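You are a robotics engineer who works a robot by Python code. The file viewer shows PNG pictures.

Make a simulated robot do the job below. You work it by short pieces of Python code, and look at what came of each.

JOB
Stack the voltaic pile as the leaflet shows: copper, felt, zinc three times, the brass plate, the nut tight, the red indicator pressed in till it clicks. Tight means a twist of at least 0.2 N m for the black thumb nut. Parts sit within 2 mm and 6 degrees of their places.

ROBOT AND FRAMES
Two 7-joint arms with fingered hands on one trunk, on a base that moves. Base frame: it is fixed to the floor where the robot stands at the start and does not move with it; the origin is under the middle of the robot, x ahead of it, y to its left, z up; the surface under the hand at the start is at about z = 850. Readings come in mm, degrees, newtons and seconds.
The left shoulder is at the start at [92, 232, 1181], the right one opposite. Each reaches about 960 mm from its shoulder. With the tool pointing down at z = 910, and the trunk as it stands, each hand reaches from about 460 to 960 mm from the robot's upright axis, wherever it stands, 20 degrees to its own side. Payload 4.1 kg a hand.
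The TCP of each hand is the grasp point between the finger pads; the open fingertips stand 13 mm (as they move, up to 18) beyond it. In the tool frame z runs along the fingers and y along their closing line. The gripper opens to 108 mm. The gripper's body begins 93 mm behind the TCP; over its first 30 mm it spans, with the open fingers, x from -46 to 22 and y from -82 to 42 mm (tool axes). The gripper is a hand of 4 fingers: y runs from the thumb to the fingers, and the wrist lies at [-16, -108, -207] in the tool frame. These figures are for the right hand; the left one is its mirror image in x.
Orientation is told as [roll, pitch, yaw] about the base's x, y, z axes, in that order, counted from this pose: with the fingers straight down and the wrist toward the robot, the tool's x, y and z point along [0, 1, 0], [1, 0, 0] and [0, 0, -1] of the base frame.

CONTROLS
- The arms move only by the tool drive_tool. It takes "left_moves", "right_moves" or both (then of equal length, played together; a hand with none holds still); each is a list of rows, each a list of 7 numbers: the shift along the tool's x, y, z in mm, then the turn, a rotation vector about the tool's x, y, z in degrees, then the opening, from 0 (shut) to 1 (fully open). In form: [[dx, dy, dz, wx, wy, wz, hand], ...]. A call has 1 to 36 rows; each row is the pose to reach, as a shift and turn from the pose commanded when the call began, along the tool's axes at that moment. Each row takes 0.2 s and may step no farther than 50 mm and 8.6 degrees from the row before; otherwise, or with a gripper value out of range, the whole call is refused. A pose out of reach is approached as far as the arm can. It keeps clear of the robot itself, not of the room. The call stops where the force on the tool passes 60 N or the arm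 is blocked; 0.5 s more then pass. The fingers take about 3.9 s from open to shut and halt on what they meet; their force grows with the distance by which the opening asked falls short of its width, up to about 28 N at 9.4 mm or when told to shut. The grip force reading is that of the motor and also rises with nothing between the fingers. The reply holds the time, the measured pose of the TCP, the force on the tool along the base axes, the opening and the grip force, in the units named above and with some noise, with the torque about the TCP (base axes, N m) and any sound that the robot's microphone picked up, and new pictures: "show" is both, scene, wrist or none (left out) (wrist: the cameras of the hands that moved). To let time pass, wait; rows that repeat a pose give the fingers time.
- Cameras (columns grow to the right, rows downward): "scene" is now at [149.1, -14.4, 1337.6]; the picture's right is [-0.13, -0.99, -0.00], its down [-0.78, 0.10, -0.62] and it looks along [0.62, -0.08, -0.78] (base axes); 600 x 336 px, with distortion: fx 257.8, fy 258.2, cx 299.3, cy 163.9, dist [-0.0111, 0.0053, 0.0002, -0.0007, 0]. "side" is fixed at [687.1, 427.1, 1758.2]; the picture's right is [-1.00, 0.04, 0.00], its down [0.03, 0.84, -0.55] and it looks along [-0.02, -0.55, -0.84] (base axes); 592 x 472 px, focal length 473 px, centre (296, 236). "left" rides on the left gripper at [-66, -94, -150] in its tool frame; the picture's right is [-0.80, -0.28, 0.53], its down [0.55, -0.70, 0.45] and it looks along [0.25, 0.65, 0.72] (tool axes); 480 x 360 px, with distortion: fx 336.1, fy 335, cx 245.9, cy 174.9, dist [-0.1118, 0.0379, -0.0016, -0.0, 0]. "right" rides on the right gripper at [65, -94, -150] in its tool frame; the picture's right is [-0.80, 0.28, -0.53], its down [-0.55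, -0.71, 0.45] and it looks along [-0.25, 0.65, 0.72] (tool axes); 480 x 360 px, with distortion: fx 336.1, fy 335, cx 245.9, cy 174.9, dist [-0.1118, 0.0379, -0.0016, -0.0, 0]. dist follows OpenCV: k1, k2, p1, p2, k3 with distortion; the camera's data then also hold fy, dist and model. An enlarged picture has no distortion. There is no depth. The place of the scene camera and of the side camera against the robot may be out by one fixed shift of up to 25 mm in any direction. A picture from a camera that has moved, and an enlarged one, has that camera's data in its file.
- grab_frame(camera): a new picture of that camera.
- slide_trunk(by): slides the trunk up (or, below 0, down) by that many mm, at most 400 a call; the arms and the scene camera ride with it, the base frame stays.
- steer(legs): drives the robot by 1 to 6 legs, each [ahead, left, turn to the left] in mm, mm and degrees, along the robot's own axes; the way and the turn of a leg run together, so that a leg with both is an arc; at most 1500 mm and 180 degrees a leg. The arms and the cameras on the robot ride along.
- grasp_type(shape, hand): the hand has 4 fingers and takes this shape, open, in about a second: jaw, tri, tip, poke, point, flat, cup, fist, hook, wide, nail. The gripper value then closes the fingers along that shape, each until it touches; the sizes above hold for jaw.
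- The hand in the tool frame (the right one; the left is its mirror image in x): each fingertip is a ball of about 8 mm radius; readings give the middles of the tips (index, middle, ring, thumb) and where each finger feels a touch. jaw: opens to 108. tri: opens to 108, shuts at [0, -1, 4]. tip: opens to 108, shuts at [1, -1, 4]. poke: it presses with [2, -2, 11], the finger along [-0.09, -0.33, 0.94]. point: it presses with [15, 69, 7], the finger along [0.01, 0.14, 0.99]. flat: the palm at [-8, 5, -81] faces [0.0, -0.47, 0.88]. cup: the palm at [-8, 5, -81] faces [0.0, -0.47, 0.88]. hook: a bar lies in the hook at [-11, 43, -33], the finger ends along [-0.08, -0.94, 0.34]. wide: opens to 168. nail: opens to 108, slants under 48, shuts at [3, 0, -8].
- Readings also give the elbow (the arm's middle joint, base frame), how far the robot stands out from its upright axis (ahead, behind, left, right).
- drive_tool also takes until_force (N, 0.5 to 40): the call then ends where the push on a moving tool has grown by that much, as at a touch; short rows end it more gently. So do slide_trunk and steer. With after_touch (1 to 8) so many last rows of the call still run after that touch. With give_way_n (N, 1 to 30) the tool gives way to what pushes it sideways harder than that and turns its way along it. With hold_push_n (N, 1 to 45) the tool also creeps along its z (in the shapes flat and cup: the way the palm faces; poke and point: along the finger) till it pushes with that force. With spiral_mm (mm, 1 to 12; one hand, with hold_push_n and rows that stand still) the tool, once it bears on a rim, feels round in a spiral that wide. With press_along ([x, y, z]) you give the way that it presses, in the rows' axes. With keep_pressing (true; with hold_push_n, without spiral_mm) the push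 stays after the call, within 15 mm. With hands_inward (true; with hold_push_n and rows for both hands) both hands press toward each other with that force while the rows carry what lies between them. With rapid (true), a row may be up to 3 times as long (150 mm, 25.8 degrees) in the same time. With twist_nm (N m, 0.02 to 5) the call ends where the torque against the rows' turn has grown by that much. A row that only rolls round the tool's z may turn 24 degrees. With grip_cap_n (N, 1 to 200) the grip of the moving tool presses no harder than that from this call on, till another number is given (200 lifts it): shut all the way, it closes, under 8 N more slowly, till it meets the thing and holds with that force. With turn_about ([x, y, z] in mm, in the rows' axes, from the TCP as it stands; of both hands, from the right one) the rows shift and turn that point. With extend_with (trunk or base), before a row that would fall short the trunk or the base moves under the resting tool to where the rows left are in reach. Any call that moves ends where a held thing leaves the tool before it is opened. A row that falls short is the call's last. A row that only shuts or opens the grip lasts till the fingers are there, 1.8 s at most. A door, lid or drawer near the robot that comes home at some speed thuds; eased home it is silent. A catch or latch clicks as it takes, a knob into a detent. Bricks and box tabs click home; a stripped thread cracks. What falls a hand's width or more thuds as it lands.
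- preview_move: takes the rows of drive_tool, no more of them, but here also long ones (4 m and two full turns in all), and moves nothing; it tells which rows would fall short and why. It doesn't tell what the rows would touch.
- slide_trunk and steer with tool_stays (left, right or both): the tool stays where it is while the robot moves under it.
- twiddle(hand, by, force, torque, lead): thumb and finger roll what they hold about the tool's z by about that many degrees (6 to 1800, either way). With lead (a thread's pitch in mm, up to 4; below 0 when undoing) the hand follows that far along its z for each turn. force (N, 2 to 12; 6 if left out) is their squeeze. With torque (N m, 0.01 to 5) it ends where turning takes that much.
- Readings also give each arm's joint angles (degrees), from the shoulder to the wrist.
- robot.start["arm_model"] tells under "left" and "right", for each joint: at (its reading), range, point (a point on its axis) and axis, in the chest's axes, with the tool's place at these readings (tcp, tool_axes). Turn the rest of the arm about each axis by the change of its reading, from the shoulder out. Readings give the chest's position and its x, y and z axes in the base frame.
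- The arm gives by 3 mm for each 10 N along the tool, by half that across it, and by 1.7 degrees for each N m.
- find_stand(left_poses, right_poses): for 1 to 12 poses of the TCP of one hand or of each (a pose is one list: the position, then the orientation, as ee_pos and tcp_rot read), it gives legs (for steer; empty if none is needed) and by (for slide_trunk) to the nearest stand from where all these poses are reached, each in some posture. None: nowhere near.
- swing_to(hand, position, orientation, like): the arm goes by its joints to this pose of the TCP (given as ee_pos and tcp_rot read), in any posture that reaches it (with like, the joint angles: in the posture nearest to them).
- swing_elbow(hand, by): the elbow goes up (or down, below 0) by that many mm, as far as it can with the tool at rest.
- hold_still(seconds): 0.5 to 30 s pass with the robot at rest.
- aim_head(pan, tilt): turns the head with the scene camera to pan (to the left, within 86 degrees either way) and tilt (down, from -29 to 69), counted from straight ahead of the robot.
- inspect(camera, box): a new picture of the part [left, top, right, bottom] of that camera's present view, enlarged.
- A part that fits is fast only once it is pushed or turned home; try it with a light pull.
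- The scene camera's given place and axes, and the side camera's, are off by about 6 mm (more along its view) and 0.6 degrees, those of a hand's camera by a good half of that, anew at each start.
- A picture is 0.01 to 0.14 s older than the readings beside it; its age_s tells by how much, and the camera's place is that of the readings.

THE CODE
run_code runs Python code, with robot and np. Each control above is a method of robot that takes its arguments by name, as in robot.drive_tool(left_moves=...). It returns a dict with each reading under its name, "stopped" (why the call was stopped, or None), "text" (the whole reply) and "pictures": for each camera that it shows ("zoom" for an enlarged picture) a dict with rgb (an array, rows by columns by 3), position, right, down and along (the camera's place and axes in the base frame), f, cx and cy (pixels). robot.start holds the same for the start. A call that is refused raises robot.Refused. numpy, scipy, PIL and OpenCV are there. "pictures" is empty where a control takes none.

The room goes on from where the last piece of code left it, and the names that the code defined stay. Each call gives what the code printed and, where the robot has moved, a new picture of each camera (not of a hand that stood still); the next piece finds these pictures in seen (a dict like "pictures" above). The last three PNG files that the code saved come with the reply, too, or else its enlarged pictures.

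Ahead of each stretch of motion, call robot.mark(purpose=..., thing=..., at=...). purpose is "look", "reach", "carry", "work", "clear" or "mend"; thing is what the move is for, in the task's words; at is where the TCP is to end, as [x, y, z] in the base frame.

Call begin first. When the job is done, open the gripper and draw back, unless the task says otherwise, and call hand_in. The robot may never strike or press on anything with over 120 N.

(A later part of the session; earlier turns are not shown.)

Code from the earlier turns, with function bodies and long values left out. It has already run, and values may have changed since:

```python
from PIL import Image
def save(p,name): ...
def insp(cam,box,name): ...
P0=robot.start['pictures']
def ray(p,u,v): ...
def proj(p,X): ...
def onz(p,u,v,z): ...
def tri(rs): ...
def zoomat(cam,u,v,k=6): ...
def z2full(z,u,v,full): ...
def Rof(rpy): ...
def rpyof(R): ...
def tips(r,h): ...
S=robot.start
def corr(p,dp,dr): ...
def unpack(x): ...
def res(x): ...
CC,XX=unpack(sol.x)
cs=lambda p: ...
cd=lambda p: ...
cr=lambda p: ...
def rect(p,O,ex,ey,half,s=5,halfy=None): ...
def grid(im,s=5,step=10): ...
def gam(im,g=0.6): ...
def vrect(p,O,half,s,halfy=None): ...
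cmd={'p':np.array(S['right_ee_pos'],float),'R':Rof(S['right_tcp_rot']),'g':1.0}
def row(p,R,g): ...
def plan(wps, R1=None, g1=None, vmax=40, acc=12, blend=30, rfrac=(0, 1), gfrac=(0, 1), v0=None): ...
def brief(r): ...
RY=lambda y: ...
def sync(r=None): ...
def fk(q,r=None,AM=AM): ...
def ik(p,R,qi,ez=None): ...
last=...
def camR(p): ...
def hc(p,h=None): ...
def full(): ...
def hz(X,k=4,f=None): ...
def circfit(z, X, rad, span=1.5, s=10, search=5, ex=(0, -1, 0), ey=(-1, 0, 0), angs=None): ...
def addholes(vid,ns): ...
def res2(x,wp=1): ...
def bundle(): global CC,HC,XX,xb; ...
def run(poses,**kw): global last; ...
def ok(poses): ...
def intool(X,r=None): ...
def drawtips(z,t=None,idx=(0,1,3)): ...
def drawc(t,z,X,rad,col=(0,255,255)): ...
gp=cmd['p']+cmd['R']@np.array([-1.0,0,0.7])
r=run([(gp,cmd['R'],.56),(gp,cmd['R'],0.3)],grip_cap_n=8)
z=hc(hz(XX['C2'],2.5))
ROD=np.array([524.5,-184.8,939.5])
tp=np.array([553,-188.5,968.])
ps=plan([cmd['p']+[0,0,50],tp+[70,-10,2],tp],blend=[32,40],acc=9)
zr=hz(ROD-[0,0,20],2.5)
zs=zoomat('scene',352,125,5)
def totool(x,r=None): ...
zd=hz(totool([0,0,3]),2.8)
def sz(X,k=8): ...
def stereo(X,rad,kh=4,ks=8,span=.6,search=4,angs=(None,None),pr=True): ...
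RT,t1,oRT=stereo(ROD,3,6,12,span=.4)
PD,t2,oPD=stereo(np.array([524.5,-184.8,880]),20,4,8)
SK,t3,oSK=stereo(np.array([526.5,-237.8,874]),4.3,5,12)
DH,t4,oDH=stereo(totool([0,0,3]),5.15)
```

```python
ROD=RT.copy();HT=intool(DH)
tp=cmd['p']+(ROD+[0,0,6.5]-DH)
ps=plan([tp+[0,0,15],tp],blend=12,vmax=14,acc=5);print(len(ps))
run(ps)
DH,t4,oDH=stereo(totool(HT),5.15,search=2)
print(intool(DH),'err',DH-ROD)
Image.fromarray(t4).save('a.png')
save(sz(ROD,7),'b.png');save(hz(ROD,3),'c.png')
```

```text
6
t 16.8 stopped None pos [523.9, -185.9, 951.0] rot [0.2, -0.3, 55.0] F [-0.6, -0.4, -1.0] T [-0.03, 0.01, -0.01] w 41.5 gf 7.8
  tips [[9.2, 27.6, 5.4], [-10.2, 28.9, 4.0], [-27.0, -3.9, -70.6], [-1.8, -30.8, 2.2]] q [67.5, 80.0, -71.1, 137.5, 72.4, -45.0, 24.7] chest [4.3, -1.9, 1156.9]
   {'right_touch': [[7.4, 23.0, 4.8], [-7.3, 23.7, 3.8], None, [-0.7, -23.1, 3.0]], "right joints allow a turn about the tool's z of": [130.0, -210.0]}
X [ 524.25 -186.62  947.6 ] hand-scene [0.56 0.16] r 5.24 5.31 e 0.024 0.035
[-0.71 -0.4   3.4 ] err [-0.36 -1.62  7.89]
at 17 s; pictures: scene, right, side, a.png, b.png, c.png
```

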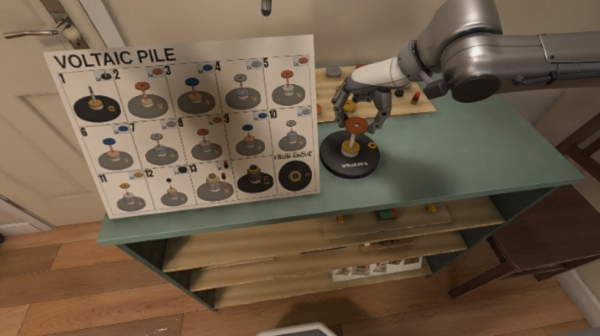

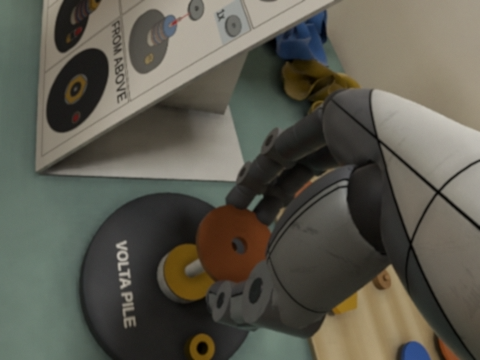

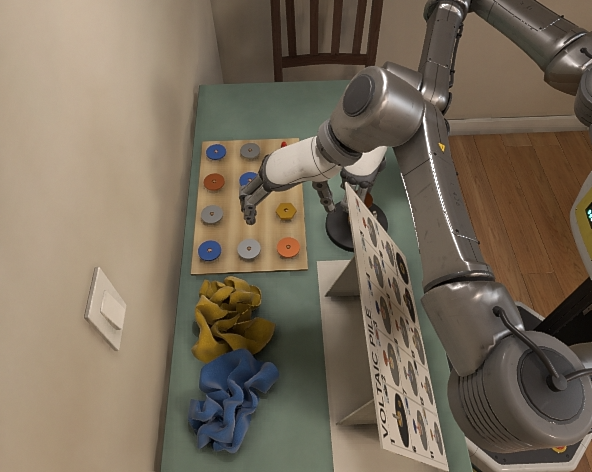

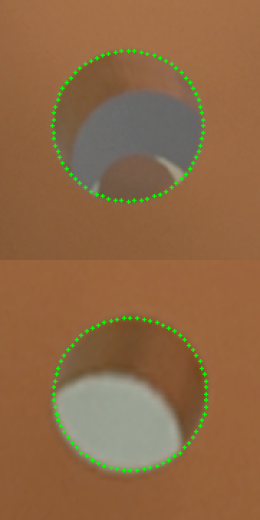

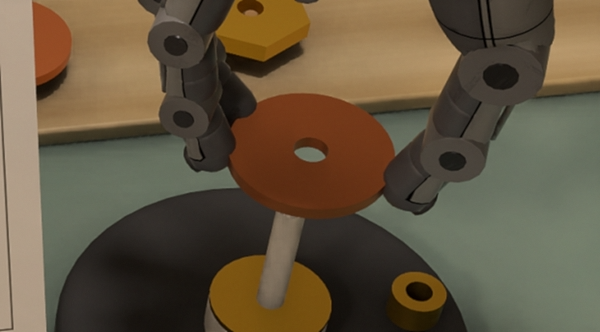

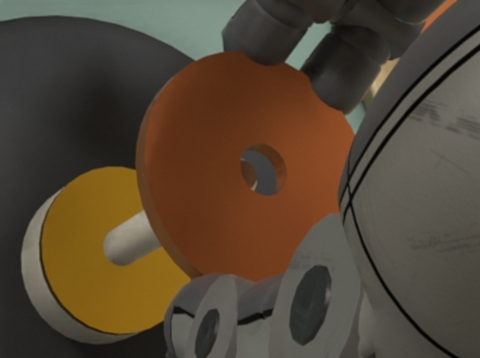

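```python
for i in range(2):
    SK2,t3,_=stereo(SK,9,5,12);SK3,t3,_=stereo(SK,4.4,5,12)
    PD2,t2,_=stereo(PD,20,4,8,angs=(np.arange(20,200,4),np.arange(-30,210,4)),search=2)
    DH,t4,oDH=stereo(totool(HT),5.15,search=2)
r=robot.grab_frame(camera='right');print(r.keys());f=r['pictures']['right'];print(intool(f['position']))
for z in (hc(zd),oDH[0]):
    X=z['position']+camR(z)@(camR(oDH[0]).T@(DH-oDH[0]['position']))
    a,*_=circfit(z,X,5.2,span=.6);print(camR(z).T@(a-z['position']))
```

```text
X [ 525.32 -237.48  875.44] hand-scene [0.4  0.28] r 9.11 9.09 e 0.022 0.017
X [ 525.35 -237.51  875.41] hand-scene [0.39 0.28] r 4.48 4.5 e 0.005 0.004
X [ 524.67 -185.25  879.83] hand-scene [-0.13  0.  ] r 20.33 20.12 e 0.049 0.02
X [ 524.26 -186.61  947.59] hand-scene [0.56 0.16] r 5.24 5.31 e 0.03 0.031
X [ 525.32 -237.48  875.44] hand-scene [0.4  0.28] r 9.11 9.09 e 0.021 0.018
X [ 525.35 -237.51  875.4 ] hand-scene [0.39 0.28] r 4.48 4.5 e 0.007 0.001
X [ 524.67 -185.25  879.82] hand-scene [-0.12  0.01] r 20.33 20.12 e 0.043 0.018
X [ 524.26 -186.61  947.59] hand-scene [0.56 0.16] r 5.24 5.31 e 0.038 0.037
dict_keys(['stopped', 'text', 'taken', 'pictures'])
[  65.97  -94.73 -149.17]
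[ -3.53  39.55 188.03]
[ -3.46  39.59 188.07]
at 17 s; pictures: 152_zoom.png, 154_zoom.png, 156_zoom.png
```

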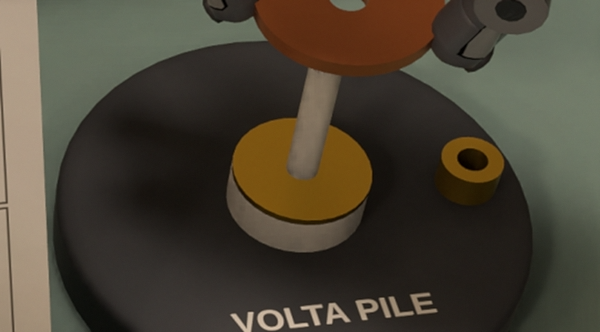

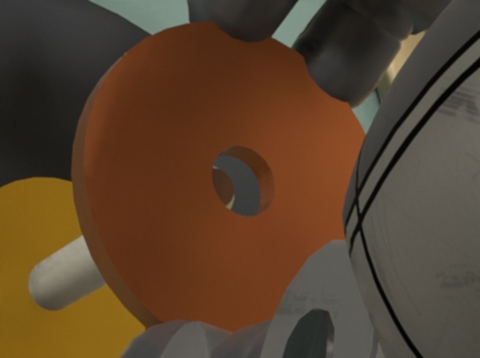

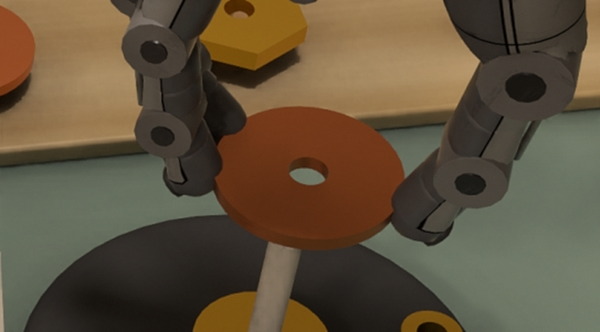

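```python
ROD=np.array([524.6,-185.1,939.6]);SK=np.array([525.3,-237.5,875.4]);ZP=880.1
def down(d,dz,first=(2,5,9),step=5):
    p0=cmd['p']+[d[0],d[1],0];zs=[a for a in first if a<dz]
    while zs[-1]+step<dz: zs.append(zs[-1]+step)
    zs.append(dz)
    return [(p0-[0,0,a],cmd['R'],cmd['g']) for a in zs]
ps=down(ROD-DH,DH[2]-(ZP+4),first=(1,3,6,10))
r=run(ps,until_force=4)
save(sz(totool(HT),7),'b.png');save(hz(totool(HT),2.5),'c.png')
```

```text
t 20.3 stopped None pos [523.6, -184.0, 887.6] rot [0.2, -0.2, 55.0] F [1.9, -1.1, -0.9] T [-0.02, -0.02, -0.03] w 43.2 gf 8.1
  tips [[9.0, 28.0, 4.3], [-9.0, 28.5, 3.9], [-27.0, -3.9, -70.6], [-2.9, -30.2, 3.1]] q [60.4, 76.2, -74.7, 135.3, 60.3, -42.0, 27.3] chest [5.2, -2.3, 1158.5]
   {'right_touch': [[8.1, 23.0, 3.6], [-7.0, 24.5, 3.8], None, [-1.0, -24.5, 2.7]], "right joints allow a turn about the tool's z of": [130.0, -210.0]}
at 20 s; pictures: scene, right, side, b.png, c.png
```

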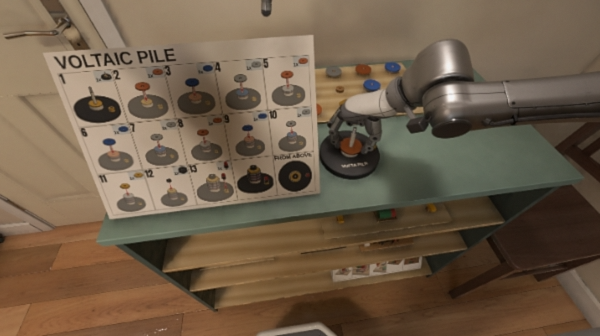

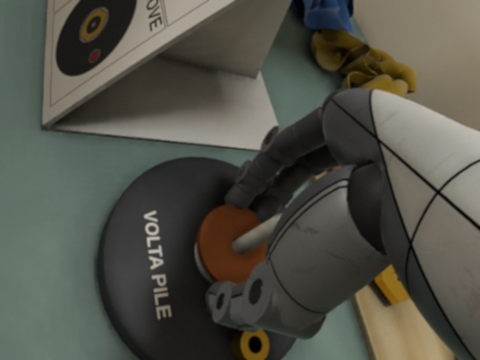

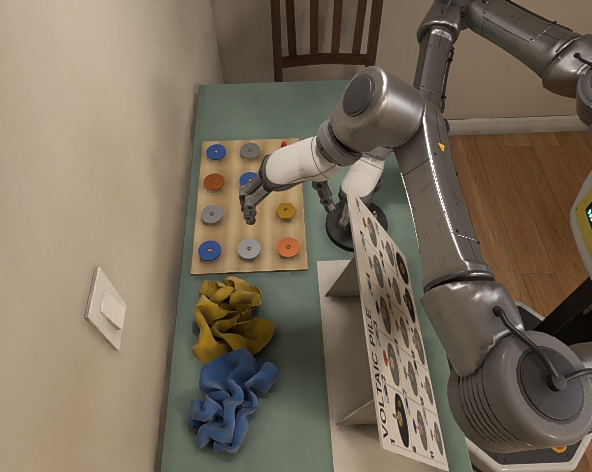

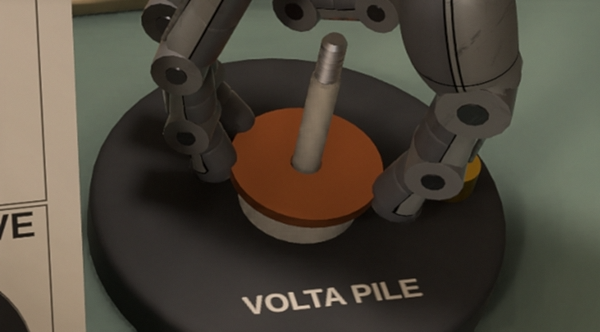

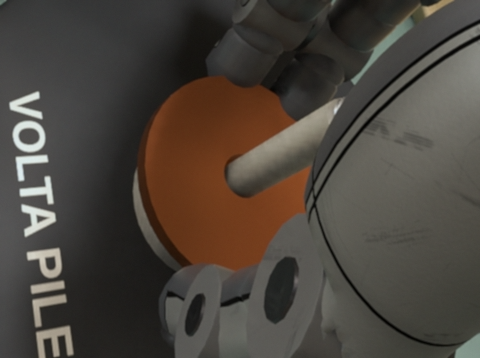

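```python
D,t,_=stereo(totool(HT),25,2.5,7,search=2,angs=(np.arange(70,170,3),np.r_[np.arange(-90,0,3),np.arange(60,150,3)]));Image.fromarray(t).save('a.png')
cl=lambda p:corr(p,*CC['left'])
for uv in [(98,266),(84,317)]:
    print(tri([ray(cl(P0['left']),42,87),ray(cd(P0['side']),*uv)]))
insp('side',[60,250,160,360],'b.png');insp('left',[0,70,120,160],'c.png')
print('floor corner',onz(cd(P0['side']),450,133,0),onz(cd(P0['side']),580,130,0))
for z in (0,200,400,600): print(onz(cd(P0['side']),224,82,z),onz(cd(P0['side']),210,2,z))
```

```text
X [ 523.35 -184.34  885.81] hand-scene [1.39 0.22] r 25.0 24.93 e 0.02 0.017
(array([ 927.31,  109.72, 1207.77]), [0.1, 0.1])
(array([ 958.72,  149.83, 1184.76]), [22.5, 22.5])
floor corner [ -172.85 -1327.23     0.  ] [ -847.84 -1322.54     0.  ]
[ 1007.59 -1774.51     0.  ] [ 1136.48 -2579.95     0.  ]
[  970.12 -1521.66   200.  ] [ 1084.19 -2234.43   200.  ]
[  932.66 -1268.81   400.  ] [ 1031.9  -1888.92   400.  ]
[  895.2  -1015.95   600.  ] [  979.6 -1543.4   600. ]
at 20 s; pictures: a.png, b.png, c.png
```

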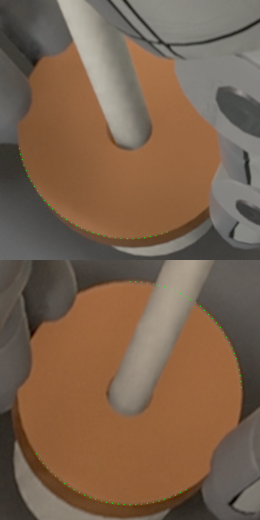

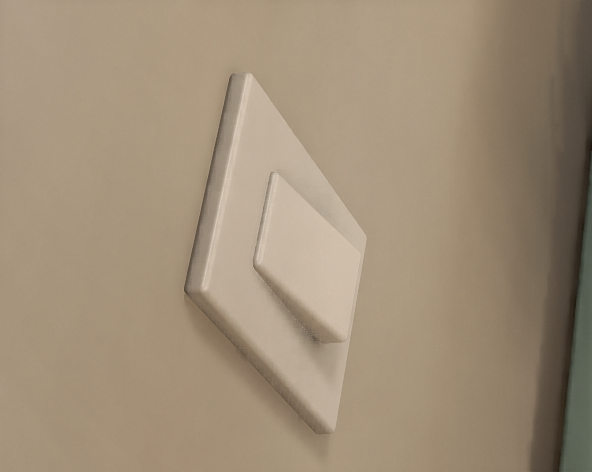

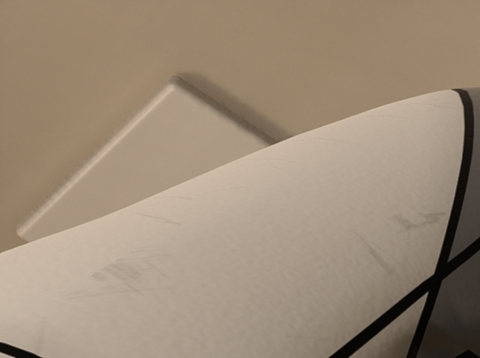

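```python
GT=np.array([-0.8,0,2.8])
def release(thing,g=.62):
    robot.mark(purpose='clear',thing=thing,at=list(cmd['p']))
    return run([(cmd['p'],cmd['R'],g)])
def fetch(n,thing,yaw=55,gt=GT,g=.62,gs=.3,zc=968):
    R=RY(yaw);gp=XX[n]-R@gt
    robot.mark(purpose='reach',thing=thing,at=list(gp))
    a=np.r_[cmd['p'][:2],zc]
    ps=plan([a,np.r_[gp[:2],935],gp],R,g,blend=[18,40],acc=9,rfrac=(.25,.8))
    if not ok(ps): return False
    r=run(ps)
    if r['stopped'] or 'out of reach' in r['text'] or np.linalg.norm(r['right_ft_force'])>3 or 'right_touch' in r: return False
    z=hc(hz(XX[n],4));X,rad,e,t=circfit(z,XX[n],5.15,span=.6);d=X-(tcpcam()+R@gt);print('hole',X-XX[n],'grasp err',d,rad,e)
    if np.linalg.norm(d)>3.5: return False
    if np.linalg.norm(d)>1.5: ps=[(gp+d*.7,R,g-.05),(gp+d*.7,R,gs)]
    else: ps=[(gp,R,gs)]
    r=run(ps,grip_cap_n=8)
    return sum(x is not None for x in r.get('right_touch',[]))>=3
CAMT=np.mean([intool(P0['right']['position'],S),[65.3,-94.2,-149.6]],0);print(intool(P0['right']['position'],S))
def tcpcam():
    return full()['position']-Rof(last['right_tcp_rot'])@CAMT
release('copper disc')
print(fetch('B2','felt disc'))
save(sz(ROD-[0,0,40],7),'a.png');save(sz(totool(HT),8),'b.png');save(hz(totool(HT),2.5),'c.png')
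```

```text
[  64.14  -93.97 -149.04]
t 21.9 stopped None pos [523.9, -184.0, 887.5] rot [0.2, -0.3, 55.0] F [-0.8, -0.8, -0.1] T [-0.03, 0.0, 0.02] w 66.7 gf 0.0
  tips [[8.7, 40.5, 4.1], [-8.8, 41.1, 4.6], [-27.3, -9.0, -59.7], [-4.0, -40.4, 2.8]] q [60.4, 76.2, -74.7, 135.1, 60.4, -41.9, 27.2] chest [4.9, -2.1, 1158.5]
   {'left_mean force': [-0.16, 0.09, 0.17], 'right_mean force': [0.25, -0.15, 0.01], "right joints allow a turn about the tool's z of": [130.0, -210.0]}
t 25.8 stopped None pos [765.6, -314.4, 872.9] rot [0.1, 0.0, 55.0] F [-0.3, 0.2, -0.1] T [-0.02, -0.03, 0.0] w 67.1 gf 0.0
  tips [[8.7, 40.5, 4.1], [-8.8, 41.1, 4.6], [-27.3, -9.0, -59.7], [-4.0, -40.4, 2.8]] q [68.2, 58.2, -67.4, 73.4, 107.2, -52.0, -34.6] chest [5.8, -2.2, 1156.2]
   {"right joints allow a turn about the tool's z of": [180.0, -30.0]}
hole [ 1.93 -0.68  0.  ] grasp err [ 1.63 -1.46  1.2 ] 5.173114329541548 0.006077251729720512
t 27.5 stopped None pos [767.2, -315.4, 871.8] rot [0.1, 0.0, 55.0] F [-0.1, -0.9, -0.1] T [0.0, -0.02, 0.0] w 43.6 gf 8.1
  tips [[9.5, 29.0, 4.1], [-8.3, 27.8, 4.4], [-26.7, -7.6, -64.4], [-2.3, -29.8, 3.2]] q [68.3, 58.0, -67.2, 72.8, 107.3, -52.3, -34.9] chest [5.8, -2.1, 1156.2]
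   {'right_touch': [[7.8, 23.3, 4.1], [-7.2, 23.7, 4.2], None, [-1.3, -24.2, 2.9]], "right joints allow a turn about the tool's z of": [170.0, -30.0]}
True
at 27 s; pictures: scene, right, side, a.png, b.png, c.png
```

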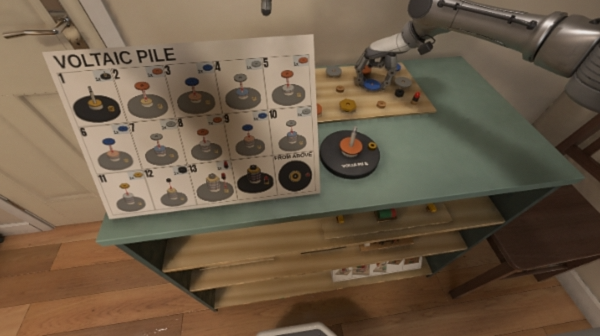

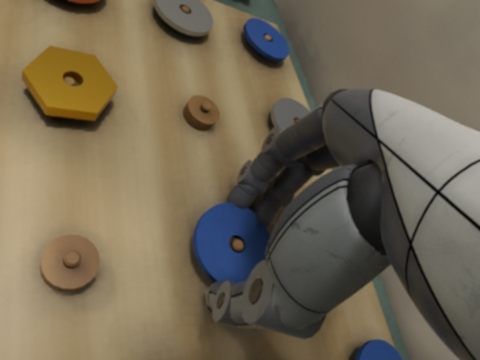

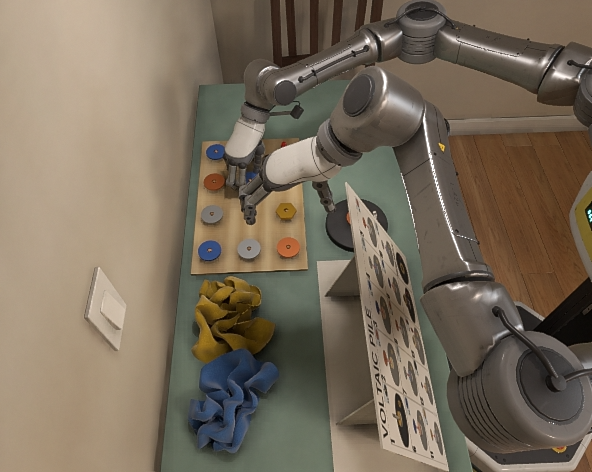

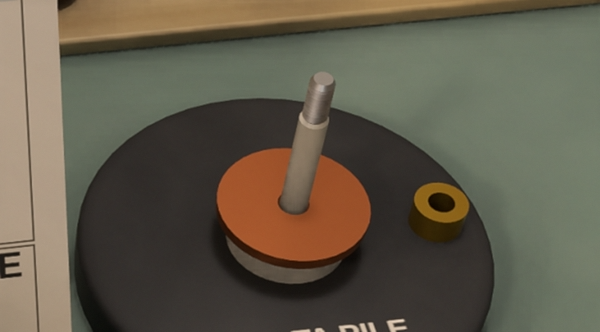

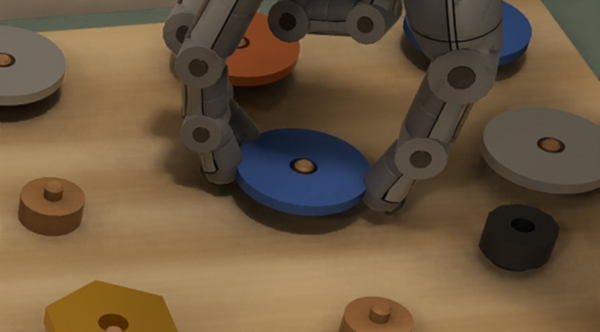

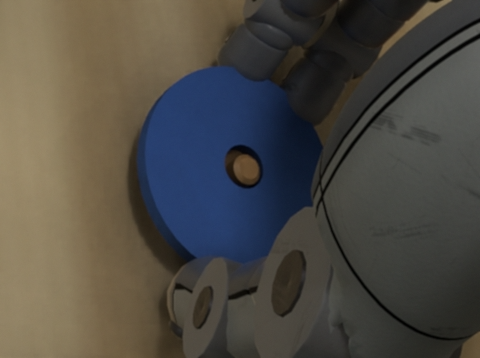

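```python
CAMT=np.array([65,-94.3,-149.3]);HT=np.array([-.6,0,3.3])
def tohover(thing,yaw=55,ht=None,th=4,ztop=None):
    ht=HT if ht is None else ht
    R=RY(yaw);tp=ROD+[0,0,th+3.5]-R@ht
    robot.mark(purpose='carry',thing=thing,at=[tp[0],tp[1],ztop+ht[2]])
    ps=plan([np.r_[cmd['p'][:2],935],np.r_[tp[:2],972],tp],R,blend=[40,19],acc=9,rfrac=(.2,.8))
    if not ok(ps): return None
    r=run(ps)
    if r['stopped'] or 'out of reach' in r['text']: return None
    X=tcpcam()+R@ht
    D,t,o=stereo(X,5.2,search=2.5);print('vs expected',D-X,'to rod',D-ROD);Image.fromarray(t).save('a.png')
    return D if np.linalg.norm(D-X)<3 else None
def place(thing,k,yaw=55):
    ztop=ZP+4*k
    D=tohover(thing,yaw,ztop=ztop)
    if D is None: return False
    zt=cmd['p'][2]-(D[2]-ztop)
    r=run(down(ROD-D,D[2]-ztop+.3,first=(1,3,6,10)),until_force=4)
    print('short of seat',r['right_ee_pos'][2]-zt)
    return r['right_ee_pos'][2]-zt<1.5
def look2():
    save(sz(totool(HT),7),'b.png');save(hz(totool(HT),2.5),'c.png')
print(place('felt disc',2));look2()
```

```text
t 30.9 stopped None pos [522.2, -184.6, 951.0] rot [0.1, 0.0, 55.0] F [-0.6, -0.7, -1.1] T [0.01, -0.03, 0.01] w 42.9 gf 8.2
  tips [[9.5, 29.0, 4.1], [-8.3, 27.8, 4.4], [-26.6, -4.8, -71.1], [-2.3, -29.8, 3.2]] q [69.1, 79.9, -73.2, 137.5, 71.8, -44.5, 25.3] chest [4.7, -1.6, 1157.1]
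   {'right_touch': [[8.4, 22.3, 4.4], [-6.9, 23.4, 3.8], None, [-0.4, -24.4, 2.5]], "right joints allow a turn about the tool's z of": [130.0, -210.0]}
X [ 521.38 -183.47  949.  ] hand-scene [1.   0.23] r 5.19 5.22 e 0.013 0.023
vs expected [-1.43  0.06  1.22] to rod [-3.22  1.63  9.4 ]
t 34.4 stopped None pos [527.7, -185.6, 890.9] rot [0.1, -0.1, 55.0] F [-0.6, 1.2, 2.9] T [0.02, 0.01, 0.0] w 43.0 gf 8.2
  tips [[9.5, 29.0, 4.1], [-8.3, 27.8, 4.4], [-26.6, -4.8, -71.1], [-2.3, -29.8, 3.2]] q [61.5, 76.4, -75.2, 134.7, 61.6, -41.7, 26.2] chest [4.4, -1.3, 1157.2]
   {'right_touch': [[7.1, 23.0, 3.2], [-6.6, 23.1, 4.4], None, [-0.4, -24.0, 2.8]], "right joints allow a turn about the tool's z of": [130.0, -210.0]}
short of seat 1.4026320063447884
True
at 34 s; pictures: scene, right, side, a.png, b.png, c.png
```

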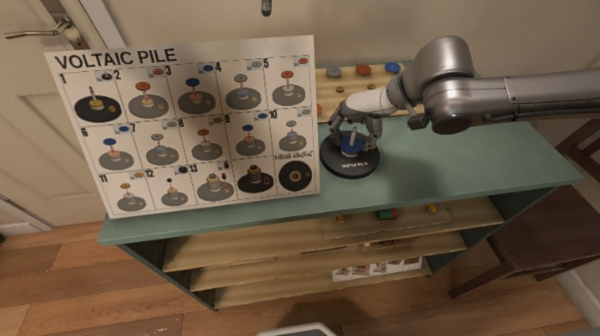

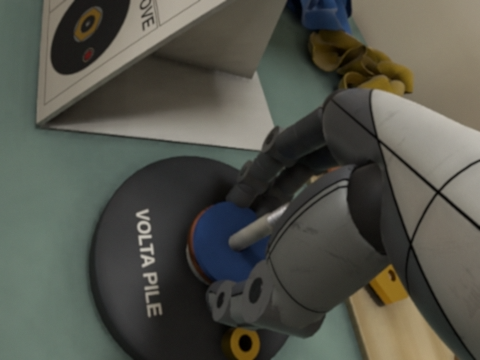

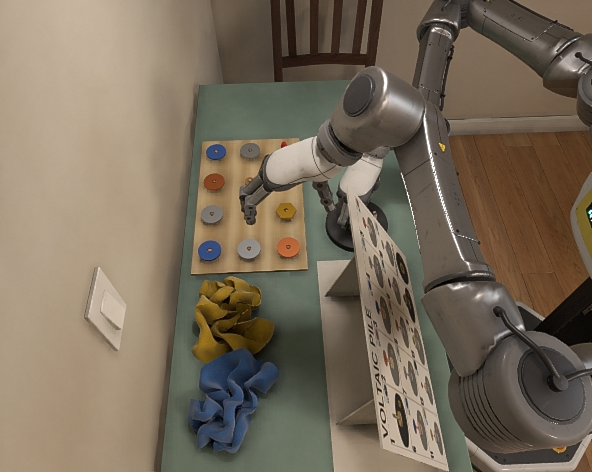

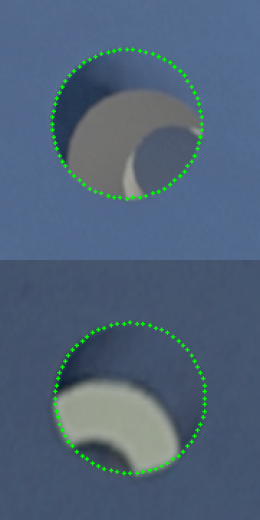

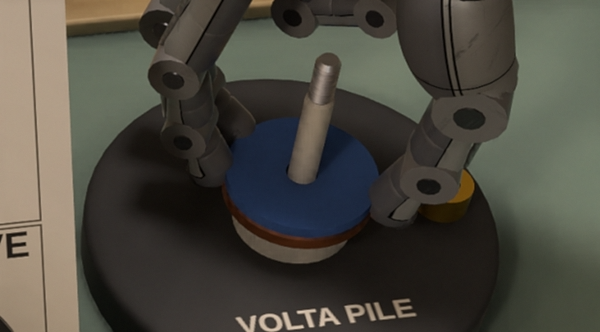

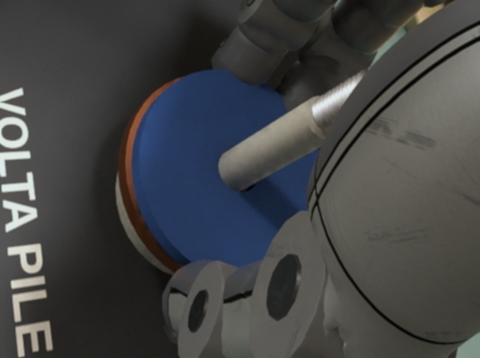

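```python
release('felt disc')
print(fetch('Z3','zinc disc'))
def rodcheck():
    z=cs(sz(ROD,12));a,ra,e,t=circfit(z,ROD,3,span=.4,search=4)
    z=cs(sz(SK,12));b,rb,e2,t=circfit(z,SK,4.45,span=.4,search=4)
    print('rod by scene',a-ROD,round(ra,2),'socket',b-SK,round(rb,2));return a-ROD,b-SK
rodcheck()
save(sz(ROD-[0,0,40],7),'a.png');look2()
```

```text
t 36.1 stopped None pos [525.6, -186.3, 889.5] rot [0.1, 0.0, 55.0] F [0.3, 0.9, 0.1] T [-0.01, 0.01, 0.03] w 66.6 gf 0.1
  tips [[10.9, 40.8, 3.2], [-9.6, 41.2, 4.0], [-27.1, -8.2, -60.2], [-4.1, -42.0, 3.1]] q [61.4, 76.4, -75.3, 134.7, 61.5, -41.7, 26.3] chest [4.8, -1.6, 1157.1]
   {'left_mean force': [0.1, 0.05, 0.27], 'right_mean force': [-0.08, 0.34, 1.12], "right joints allow a turn about the tool's z of": [130.0, -210.0]}
t 39.9 stopped None pos [765.6, -119.8, 871.7] rot [0.1, 0.0, 55.0] F [-0.8, -0.2, 0.3] T [-0.03, -0.01, -0.01] w 66.7 gf 0.0
  tips [[10.9, 40.8, 3.2], [-9.6, 41.2, 4.0], [-26.7, -7.0, -60.0], [-4.1, -42.0, 3.1]] q [74.5, 45.7, -75.3, 82.1, 89.7, -44.6, -5.9] chest [7.1, -0.6, 1158.3]
   {"right joints allow a turn about the tool's z of": [160.0, -50.0]}
hole [ 0.69 -0.71  0.  ] grasp err [-0.54 -3.11  0.58] 5.174105288108522 0.003890466388668745
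t 41.5 stopped None pos [766.0, -122.7, 872.6] rot [0.1, 0.0, 55.0] F [0.2, -0.1, 0.3] T [-0.01, 0.0, 0.0] w 42.8 gf 7.7
  tips [[10.3, 28.3, 3.6], [-9.0, 28.7, 3.8], [-27.4, -7.0, -65.4], [-1.9, -29.7, 2.8]] q [74.4, 46.1, -75.2, 82.5, 89.7, -44.6, -5.9] chest [6.9, -0.7, 1158.3]
   {'right_touch': [[7.9, 23.1, 4.0], [-6.6, 23.5, 4.7], None, [-0.6, -24.0, 3.5]], "right joints allow a turn about the tool's z of": [160.0, -50.0]}
True
rod by scene [-0.25 -0.11  0.  ] 3.01 socket [-0.07 -0.17  0.  ] 4.5
at 41 s; pictures: scene, right, side, a.png, b.png, c.png
```

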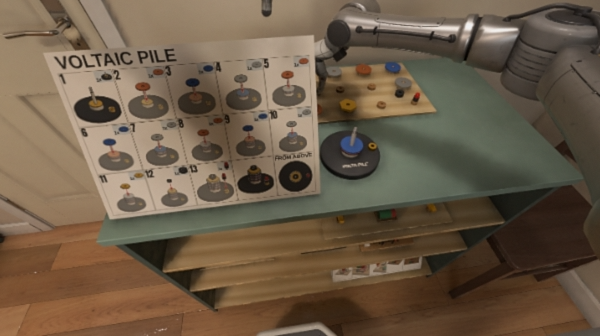

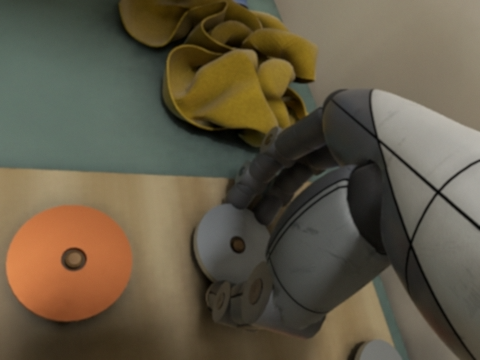

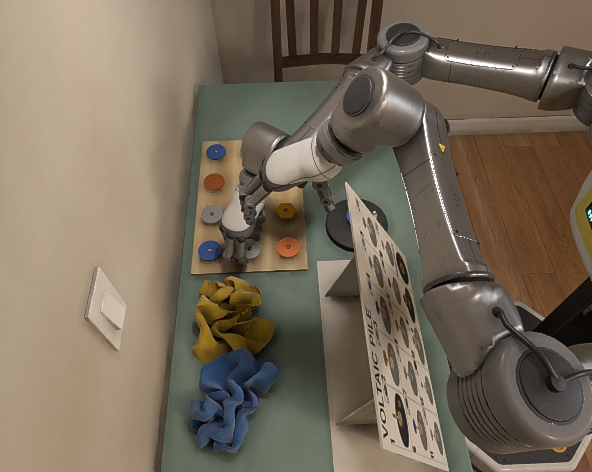

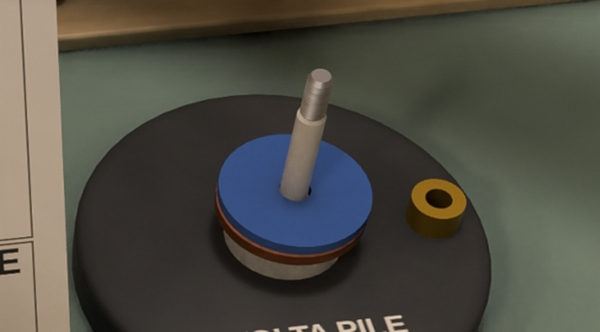

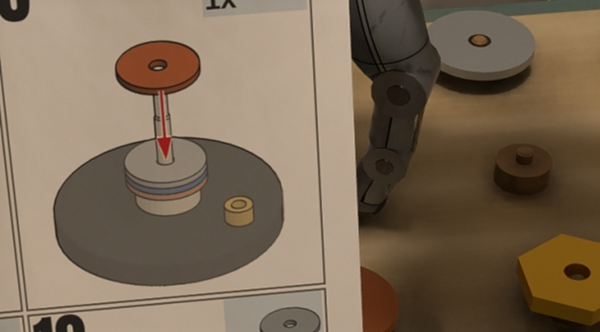

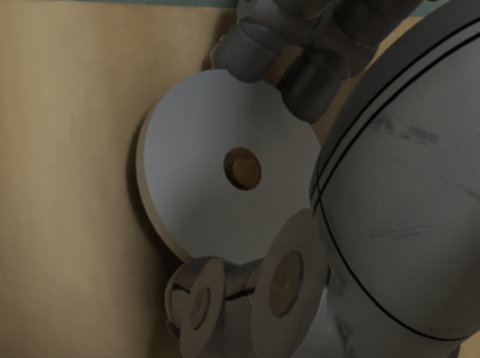

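```python
_plan=plan
def soft(ps):
    # ease the last two rows so that the arm settles without overshoot
    a,b,c=ps[-3][0],ps[-2][0],ps[-1][0];R,g=ps[-1][1:]
    return ps[:-2]+[(b+(a-b)*.25,R,g),(c+(b-c)*.7,R,g),(c+(b-c)*.18,R,g),(c,R,g)]
def plan(*a,**k):
    ps=_plan(*a,**k);return soft(ps) if len(ps)>7 else ps
def place(thing,k,yaw=55):
    ztop=ZP+4*k
    D=tohover(thing,yaw,ztop=ztop)
    if D is None: return False
    T=tcpcam();off=D-T;lag=cmd['p']-T;print('lag',lag)
    d=ROD-off+0.3*lag-cmd['p']
    zt=ztop-(off[2]-3.3)/2
    r=run(down(d,cmd['p'][2]-zt+.5,first=(1,3,6,10)),until_force=4)
    print('short of seat',r['right_ee_pos'][2]-zt,'cmd',cmd['p'],'cam tcp',tcpcam())
    return r['right_ee_pos'][2]-zt<1.5
print(place('zinc disc',3));look2()
```

```text
t 45.1 stopped None pos [522.8, -185.0, 950.9] rot [0.1, 0.0, 55.0] F [0.3, -0.2, -0.9] T [0.02, 0.01, 0.02] w 42.8 gf 8.2
  tips [[10.3, 28.3, 3.6], [-9.3, 28.0, 4.3], [-27.4, -3.8, -71.3], [-1.9, -29.7, 2.8]] q [69.5, 80.0, -73.7, 137.5, 71.8, -44.2, 25.3] chest [5.0, -2.6, 1157.3]
   {'right_touch': [[8.2, 23.2, 3.3], [-7.1, 22.9, 3.7], None, [-1.0, -24.2, 3.0]], "right joints allow a turn about the tool's z of": [130.0, -210.0]}
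X [ 522.02 -184.64  947.22] hand-scene [0.32 0.11] r 5.2 5.28 e 0.026 0.022
vs expected [-0.89 -0.5   1.03] to rod [-2.58  0.46  7.62]
lag [ 1.69 -0.97  0.91]
t 48.4 stopped None pos [524.6, -185.5, 895.6] rot [0.1, -0.1, 55.0] F [-0.7, 0.0, 3.2] T [0.02, -0.01, -0.03] w 43.2 gf 8.5
  tips [[10.3, 28.3, 3.6], [-9.3, 28.0, 4.3], [-27.4, -3.8, -71.3], [-1.9, -29.7, 2.8]] q [62.5, 76.8, -75.6, 135.3, 62.0, -41.9, 26.9] chest [4.7, -2.5, 1157.3]
   {'right_touch': [[7.9, 23.4, 3.8], [-7.0, 22.9, 3.8], None, [-1.1, -23.2, 3.6]], "right joints allow a turn about the tool's z of": [130.0, -210.0]}
short of seat 0.7160744219166872 cmd [ 525.5  -184.54  894.38] cam tcp [ 525.07 -183.77  895.05]
True
at 48 s; pictures: scene, right, side, a.png, b.png, c.png
```

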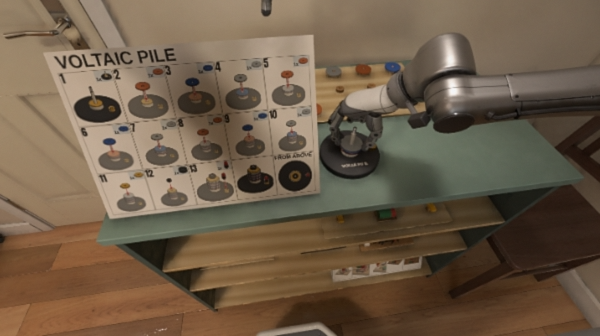

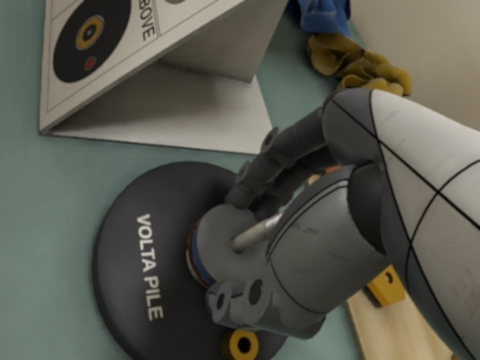

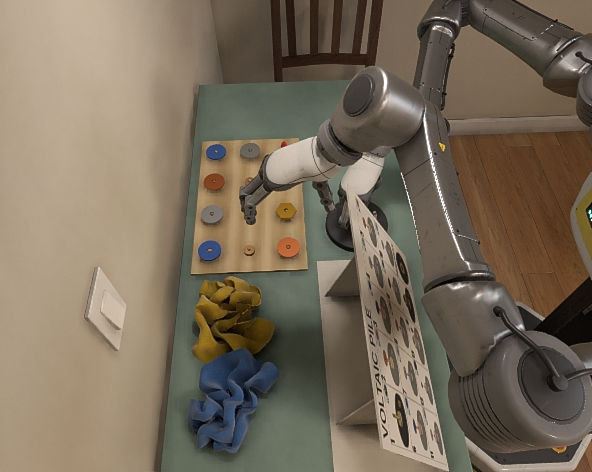

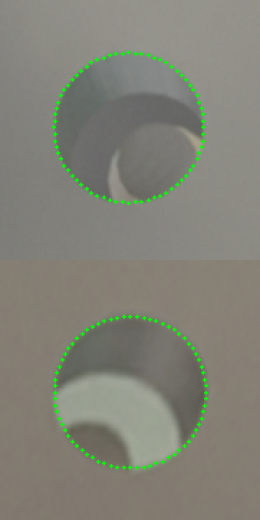

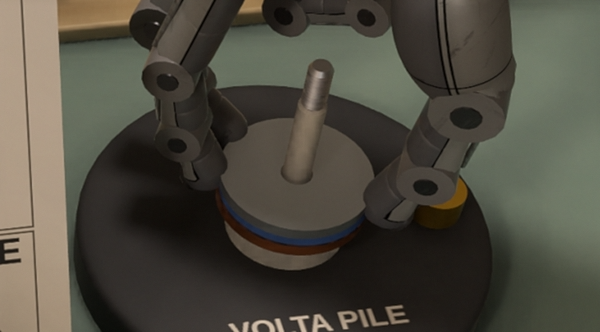

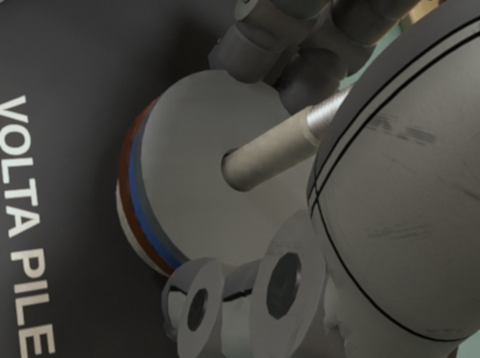

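```python
HT=np.array([0.3,-0.8,3.0])   # hole offset incl. the arm's usual approach bias
release('zinc disc')
if fetch('C3','copper disc'):
    rodcheck()
    print(place('copper disc',4))
look2()
```

```text
t 50.0 stopped None pos [525.7, -185.7, 894.9] rot [0.1, 0.0, 55.0] F [0.4, -0.5, -1.0] T [0.0, -0.01, -0.02] w 66.8 gf 0.0
  tips [[10.6, 40.8, 3.4], [-10.0, 41.4, 4.0], [-27.6, -6.7, -59.9], [-4.5, -41.2, 3.0]] q [62.4, 76.7, -75.6, 135.3, 61.8, -41.9, 27.0] chest [5.0, -2.5, 1157.3]
   {'left_mean force': [-0.07, 0.16, 0.23], 'right_mean force': [-0.01, -0.04, 0.96], "right joints allow a turn about the tool's z of": [130.0, -210.0]}
t 53.6 stopped None pos [678.3, -121.7, 872.0] rot [0.1, 0.0, 55.0] F [0.4, 0.7, 0.5] T [0.0, -0.01, -0.01] w 67.1 gf 0.1
  tips [[10.6, 40.8, 3.4], [-10.0, 41.4, 4.0], [-27.0, -8.0, -60.4], [-3.7, -42.4, 2.5]] q [71.6, 55.7, -78.1, 104.8, 75.5, -41.8, 12.9] chest [5.6, -1.0, 1155.4]
   {"right joints allow a turn about the tool's z of": [160.0, -120.0]}
hole [ 0.99 -1.43  0.  ] grasp err [ 2.78 -1.7   0.  ] 5.2160946568287345 0.010010905028092765
t 55.3 stopped None pos [680.7, -122.7, 872.6] rot [0.1, 0.0, 55.0] F [0.4, -0.1, 0.5] T [-0.01, 0.03, 0.02] w 42.6 gf 8.2
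  tips [[8.7, 28.2, 4.8], [-9.6, 27.7, 4.0], [-27.5, -7.5, -65.6], [-3.2, -29.9, 3.6]] q [71.6, 55.6, -78.1, 104.3, 76.0, -41.8, 12.4] chest [5.7, -1.0, 1155.4]
   {'right_touch': [[8.2, 23.7, 4.5], [-7.4, 23.2, 4.2], None, [-1.7, -24.7, 3.1]], "right joints allow a turn about the tool's z of": [160.0, -120.0]}
rod by scene [-0.41 -0.01  0.  ] 3.01 socket [-0.2  -0.06  0.  ] 4.51
t 58.6 stopped None pos [525.3, -184.5, 950.6] rot [0.1, 0.0, 55.0] F [-0.2, 0.4, -0.6] T [-0.03, 0.0, -0.02] w 43.2 gf 7.9
  tips [[8.7, 28.2, 4.8], [-9.6, 27.7, 4.0], [-27.5, -4.5, -71.5], [-2.5, -29.1, 2.9]] q [69.2, 79.8, -73.3, 137.2, 72.0, -44.5, 25.1] chest [5.2, -2.8, 1156.2]
   {'right_touch': [[8.6, 23.2, 4.1], [-6.5, 22.5, 4.2], None, [-1.4, -23.8, 2.9]], "right joints allow a turn about the tool's z of": [40.0, -210.0]}
X [ 526.37 -185.52  946.07] hand-scene [0.57 0.12] r 5.29 5.23 e 0.018 0.018
vs expected [ 2.46  0.35 -1.32] to rod [ 1.77 -0.42  6.47]
lag [ 0.68  0.77 -0.29]
t 60.8 stopped stopped in row 8 (right hand): the force on the tool changed by as much as was asked; the commanded pose now lies on the row's line, as far along as the tool got pos [522.2, -186.5, 927.0] rot [0.1, 0.1, 55.0] F [-2.8, -3.0, -1.8] T [0.02, -0.02, -0.02] w 34.2 gf 8.5
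  tips [[9.4, 22.3, 4.1], [-9.4, 20.9, 3.5], [-27.8, -3.7, -70.7], [-2.5, -26.2, 3.0]] q [66.0, 78.8, -74.0, 136.9, 67.6, -43.5, 26.0] chest [4.9, -3.3, 1156.2]
   {'right_touch': [[8.3, 24.6, -12.1], None, None, [-1.2, -20.0, -0.1]], "right joints allow a turn about the tool's z of": [130.0, -210.0], 'stopped in row 8 (right hand)': "the force on the tool changed by as much as was asked; the commanded pose now lies on the row's line, as far along as the tool got"}
short of seat 27.092499259826127 cmd [ 522.2 -186.5  927. ] cam tcp [ 522.47 -184.9   926.12]
False
at 61 s; pictures: scene, right, side, a.png, b.png, c.png
```

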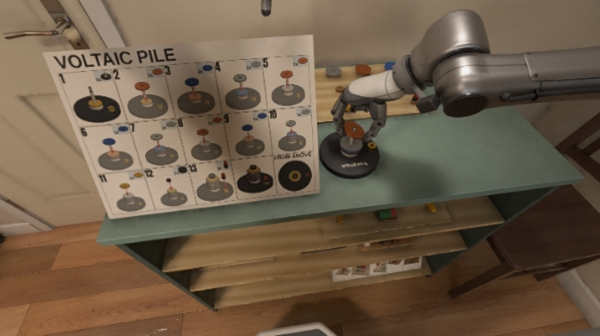

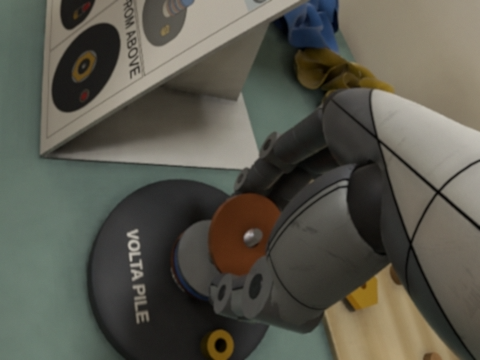

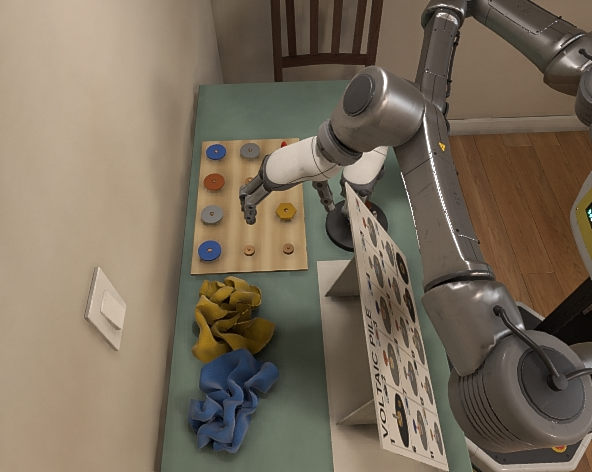

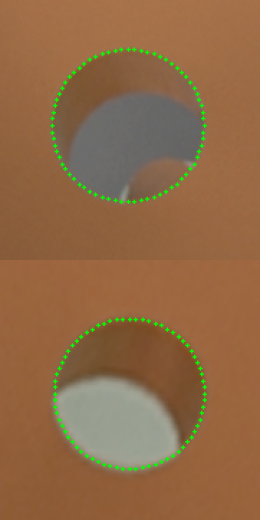

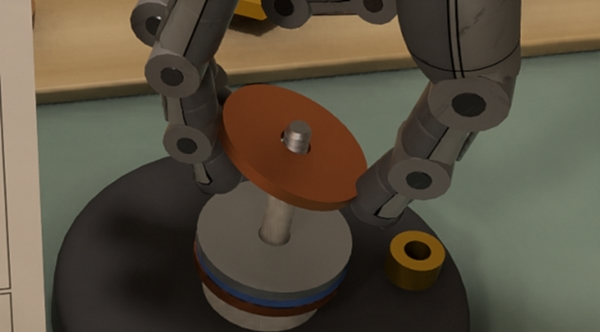

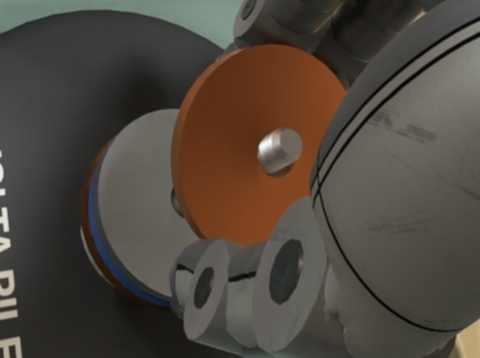

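```python
robot.mark(purpose='mend',thing='copper disc',at=[524.2,-185,928])
p=cmd['p']+[1.7,0.0,2.0]
r=run([(cmd['p']+[1,0,1],cmd['R'],.36),(p,cmd['R'],.41)]);print(tcpcam())
look2()
```

```text
t 61.6 stopped None pos [524.0, -184.5, 930.6] rot [0.0, 0.0, 55.1] F [0.1, -0.2, -1.0] T [0.01, 0.02, -0.01] w 38.1 gf 0.0
  tips [[8.5, 25.1, 4.0], [-9.5, 25.7, 2.9], [-28.8, -4.7, -71.0], [-2.7, -30.2, 2.8]] q [66.5, 78.8, -73.8, 136.8, 68.3, -43.7, 25.8] chest [5.2, -3.0, 1156.2]
   {'right_touch': [None, None, None, [-1.1, -23.3, 1.7]], "right joints allow a turn about the tool's z of": [130.0, -210.0]}
[ 524.76 -183.95  931.  ]
at 62 s; pictures: scene, right, side, b.png, c.png
```

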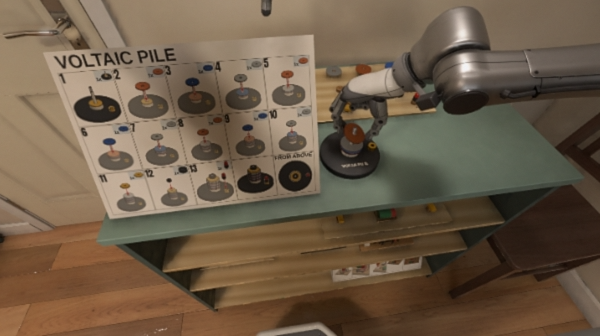

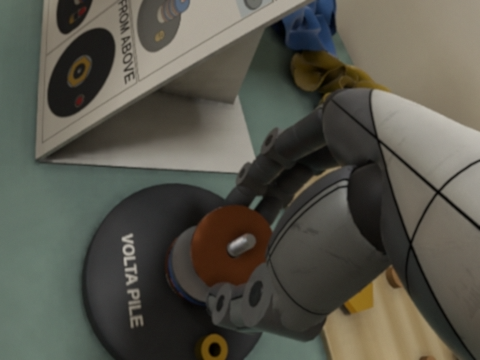

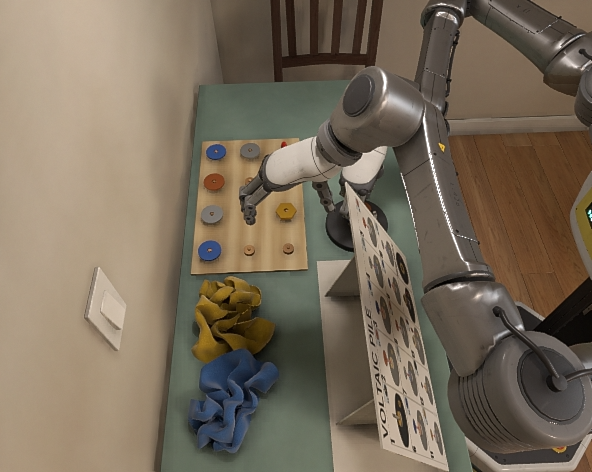

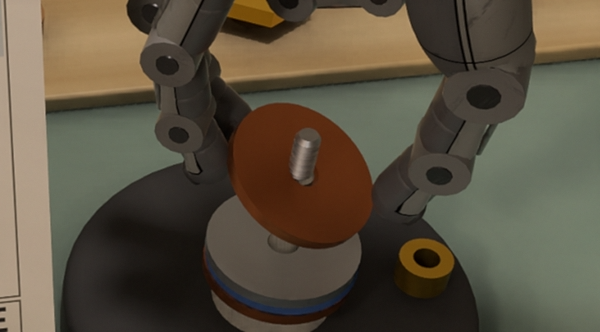

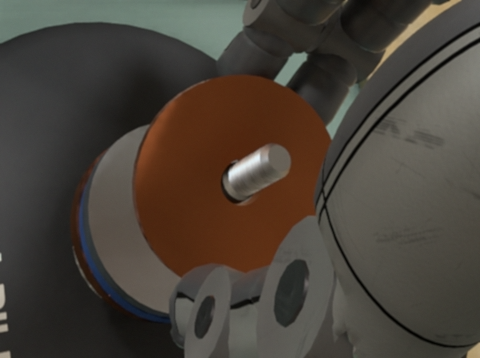

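```python
p0=cmd['p'].copy()
robot.mark(purpose='mend',thing='copper disc',at=[p0[0],p0[1],905])
ps=[(p0-[0,0,a],cmd['R'],g) for a,g in [(2,.42),(6,.43),(10,.44),(14,.45),(18,.47),(22,.51),(24,.56)]]
r=run(ps,until_force=4)
look2()
```

```text
t 63.8 stopped None pos [524.0, -184.8, 907.0] rot [0.0, 0.0, 55.1] F [-0.8, -0.6, -0.6] T [0.01, 0.01, 0.01] w 59.3 gf 0.0
  tips [[8.4, 37.4, 4.1], [-9.8, 37.9, 4.3], [-26.8, -8.2, -59.8], [-3.4, -37.6, 2.6]] q [63.4, 77.4, -74.7, 136.0, 63.9, -42.7, 26.6] chest [5.2, -2.8, 1156.2]
   {"right joints allow a turn about the tool's z of": [130.0, -210.0]}
at 64 s; pictures: scene, right, side, b.png, c.png
```

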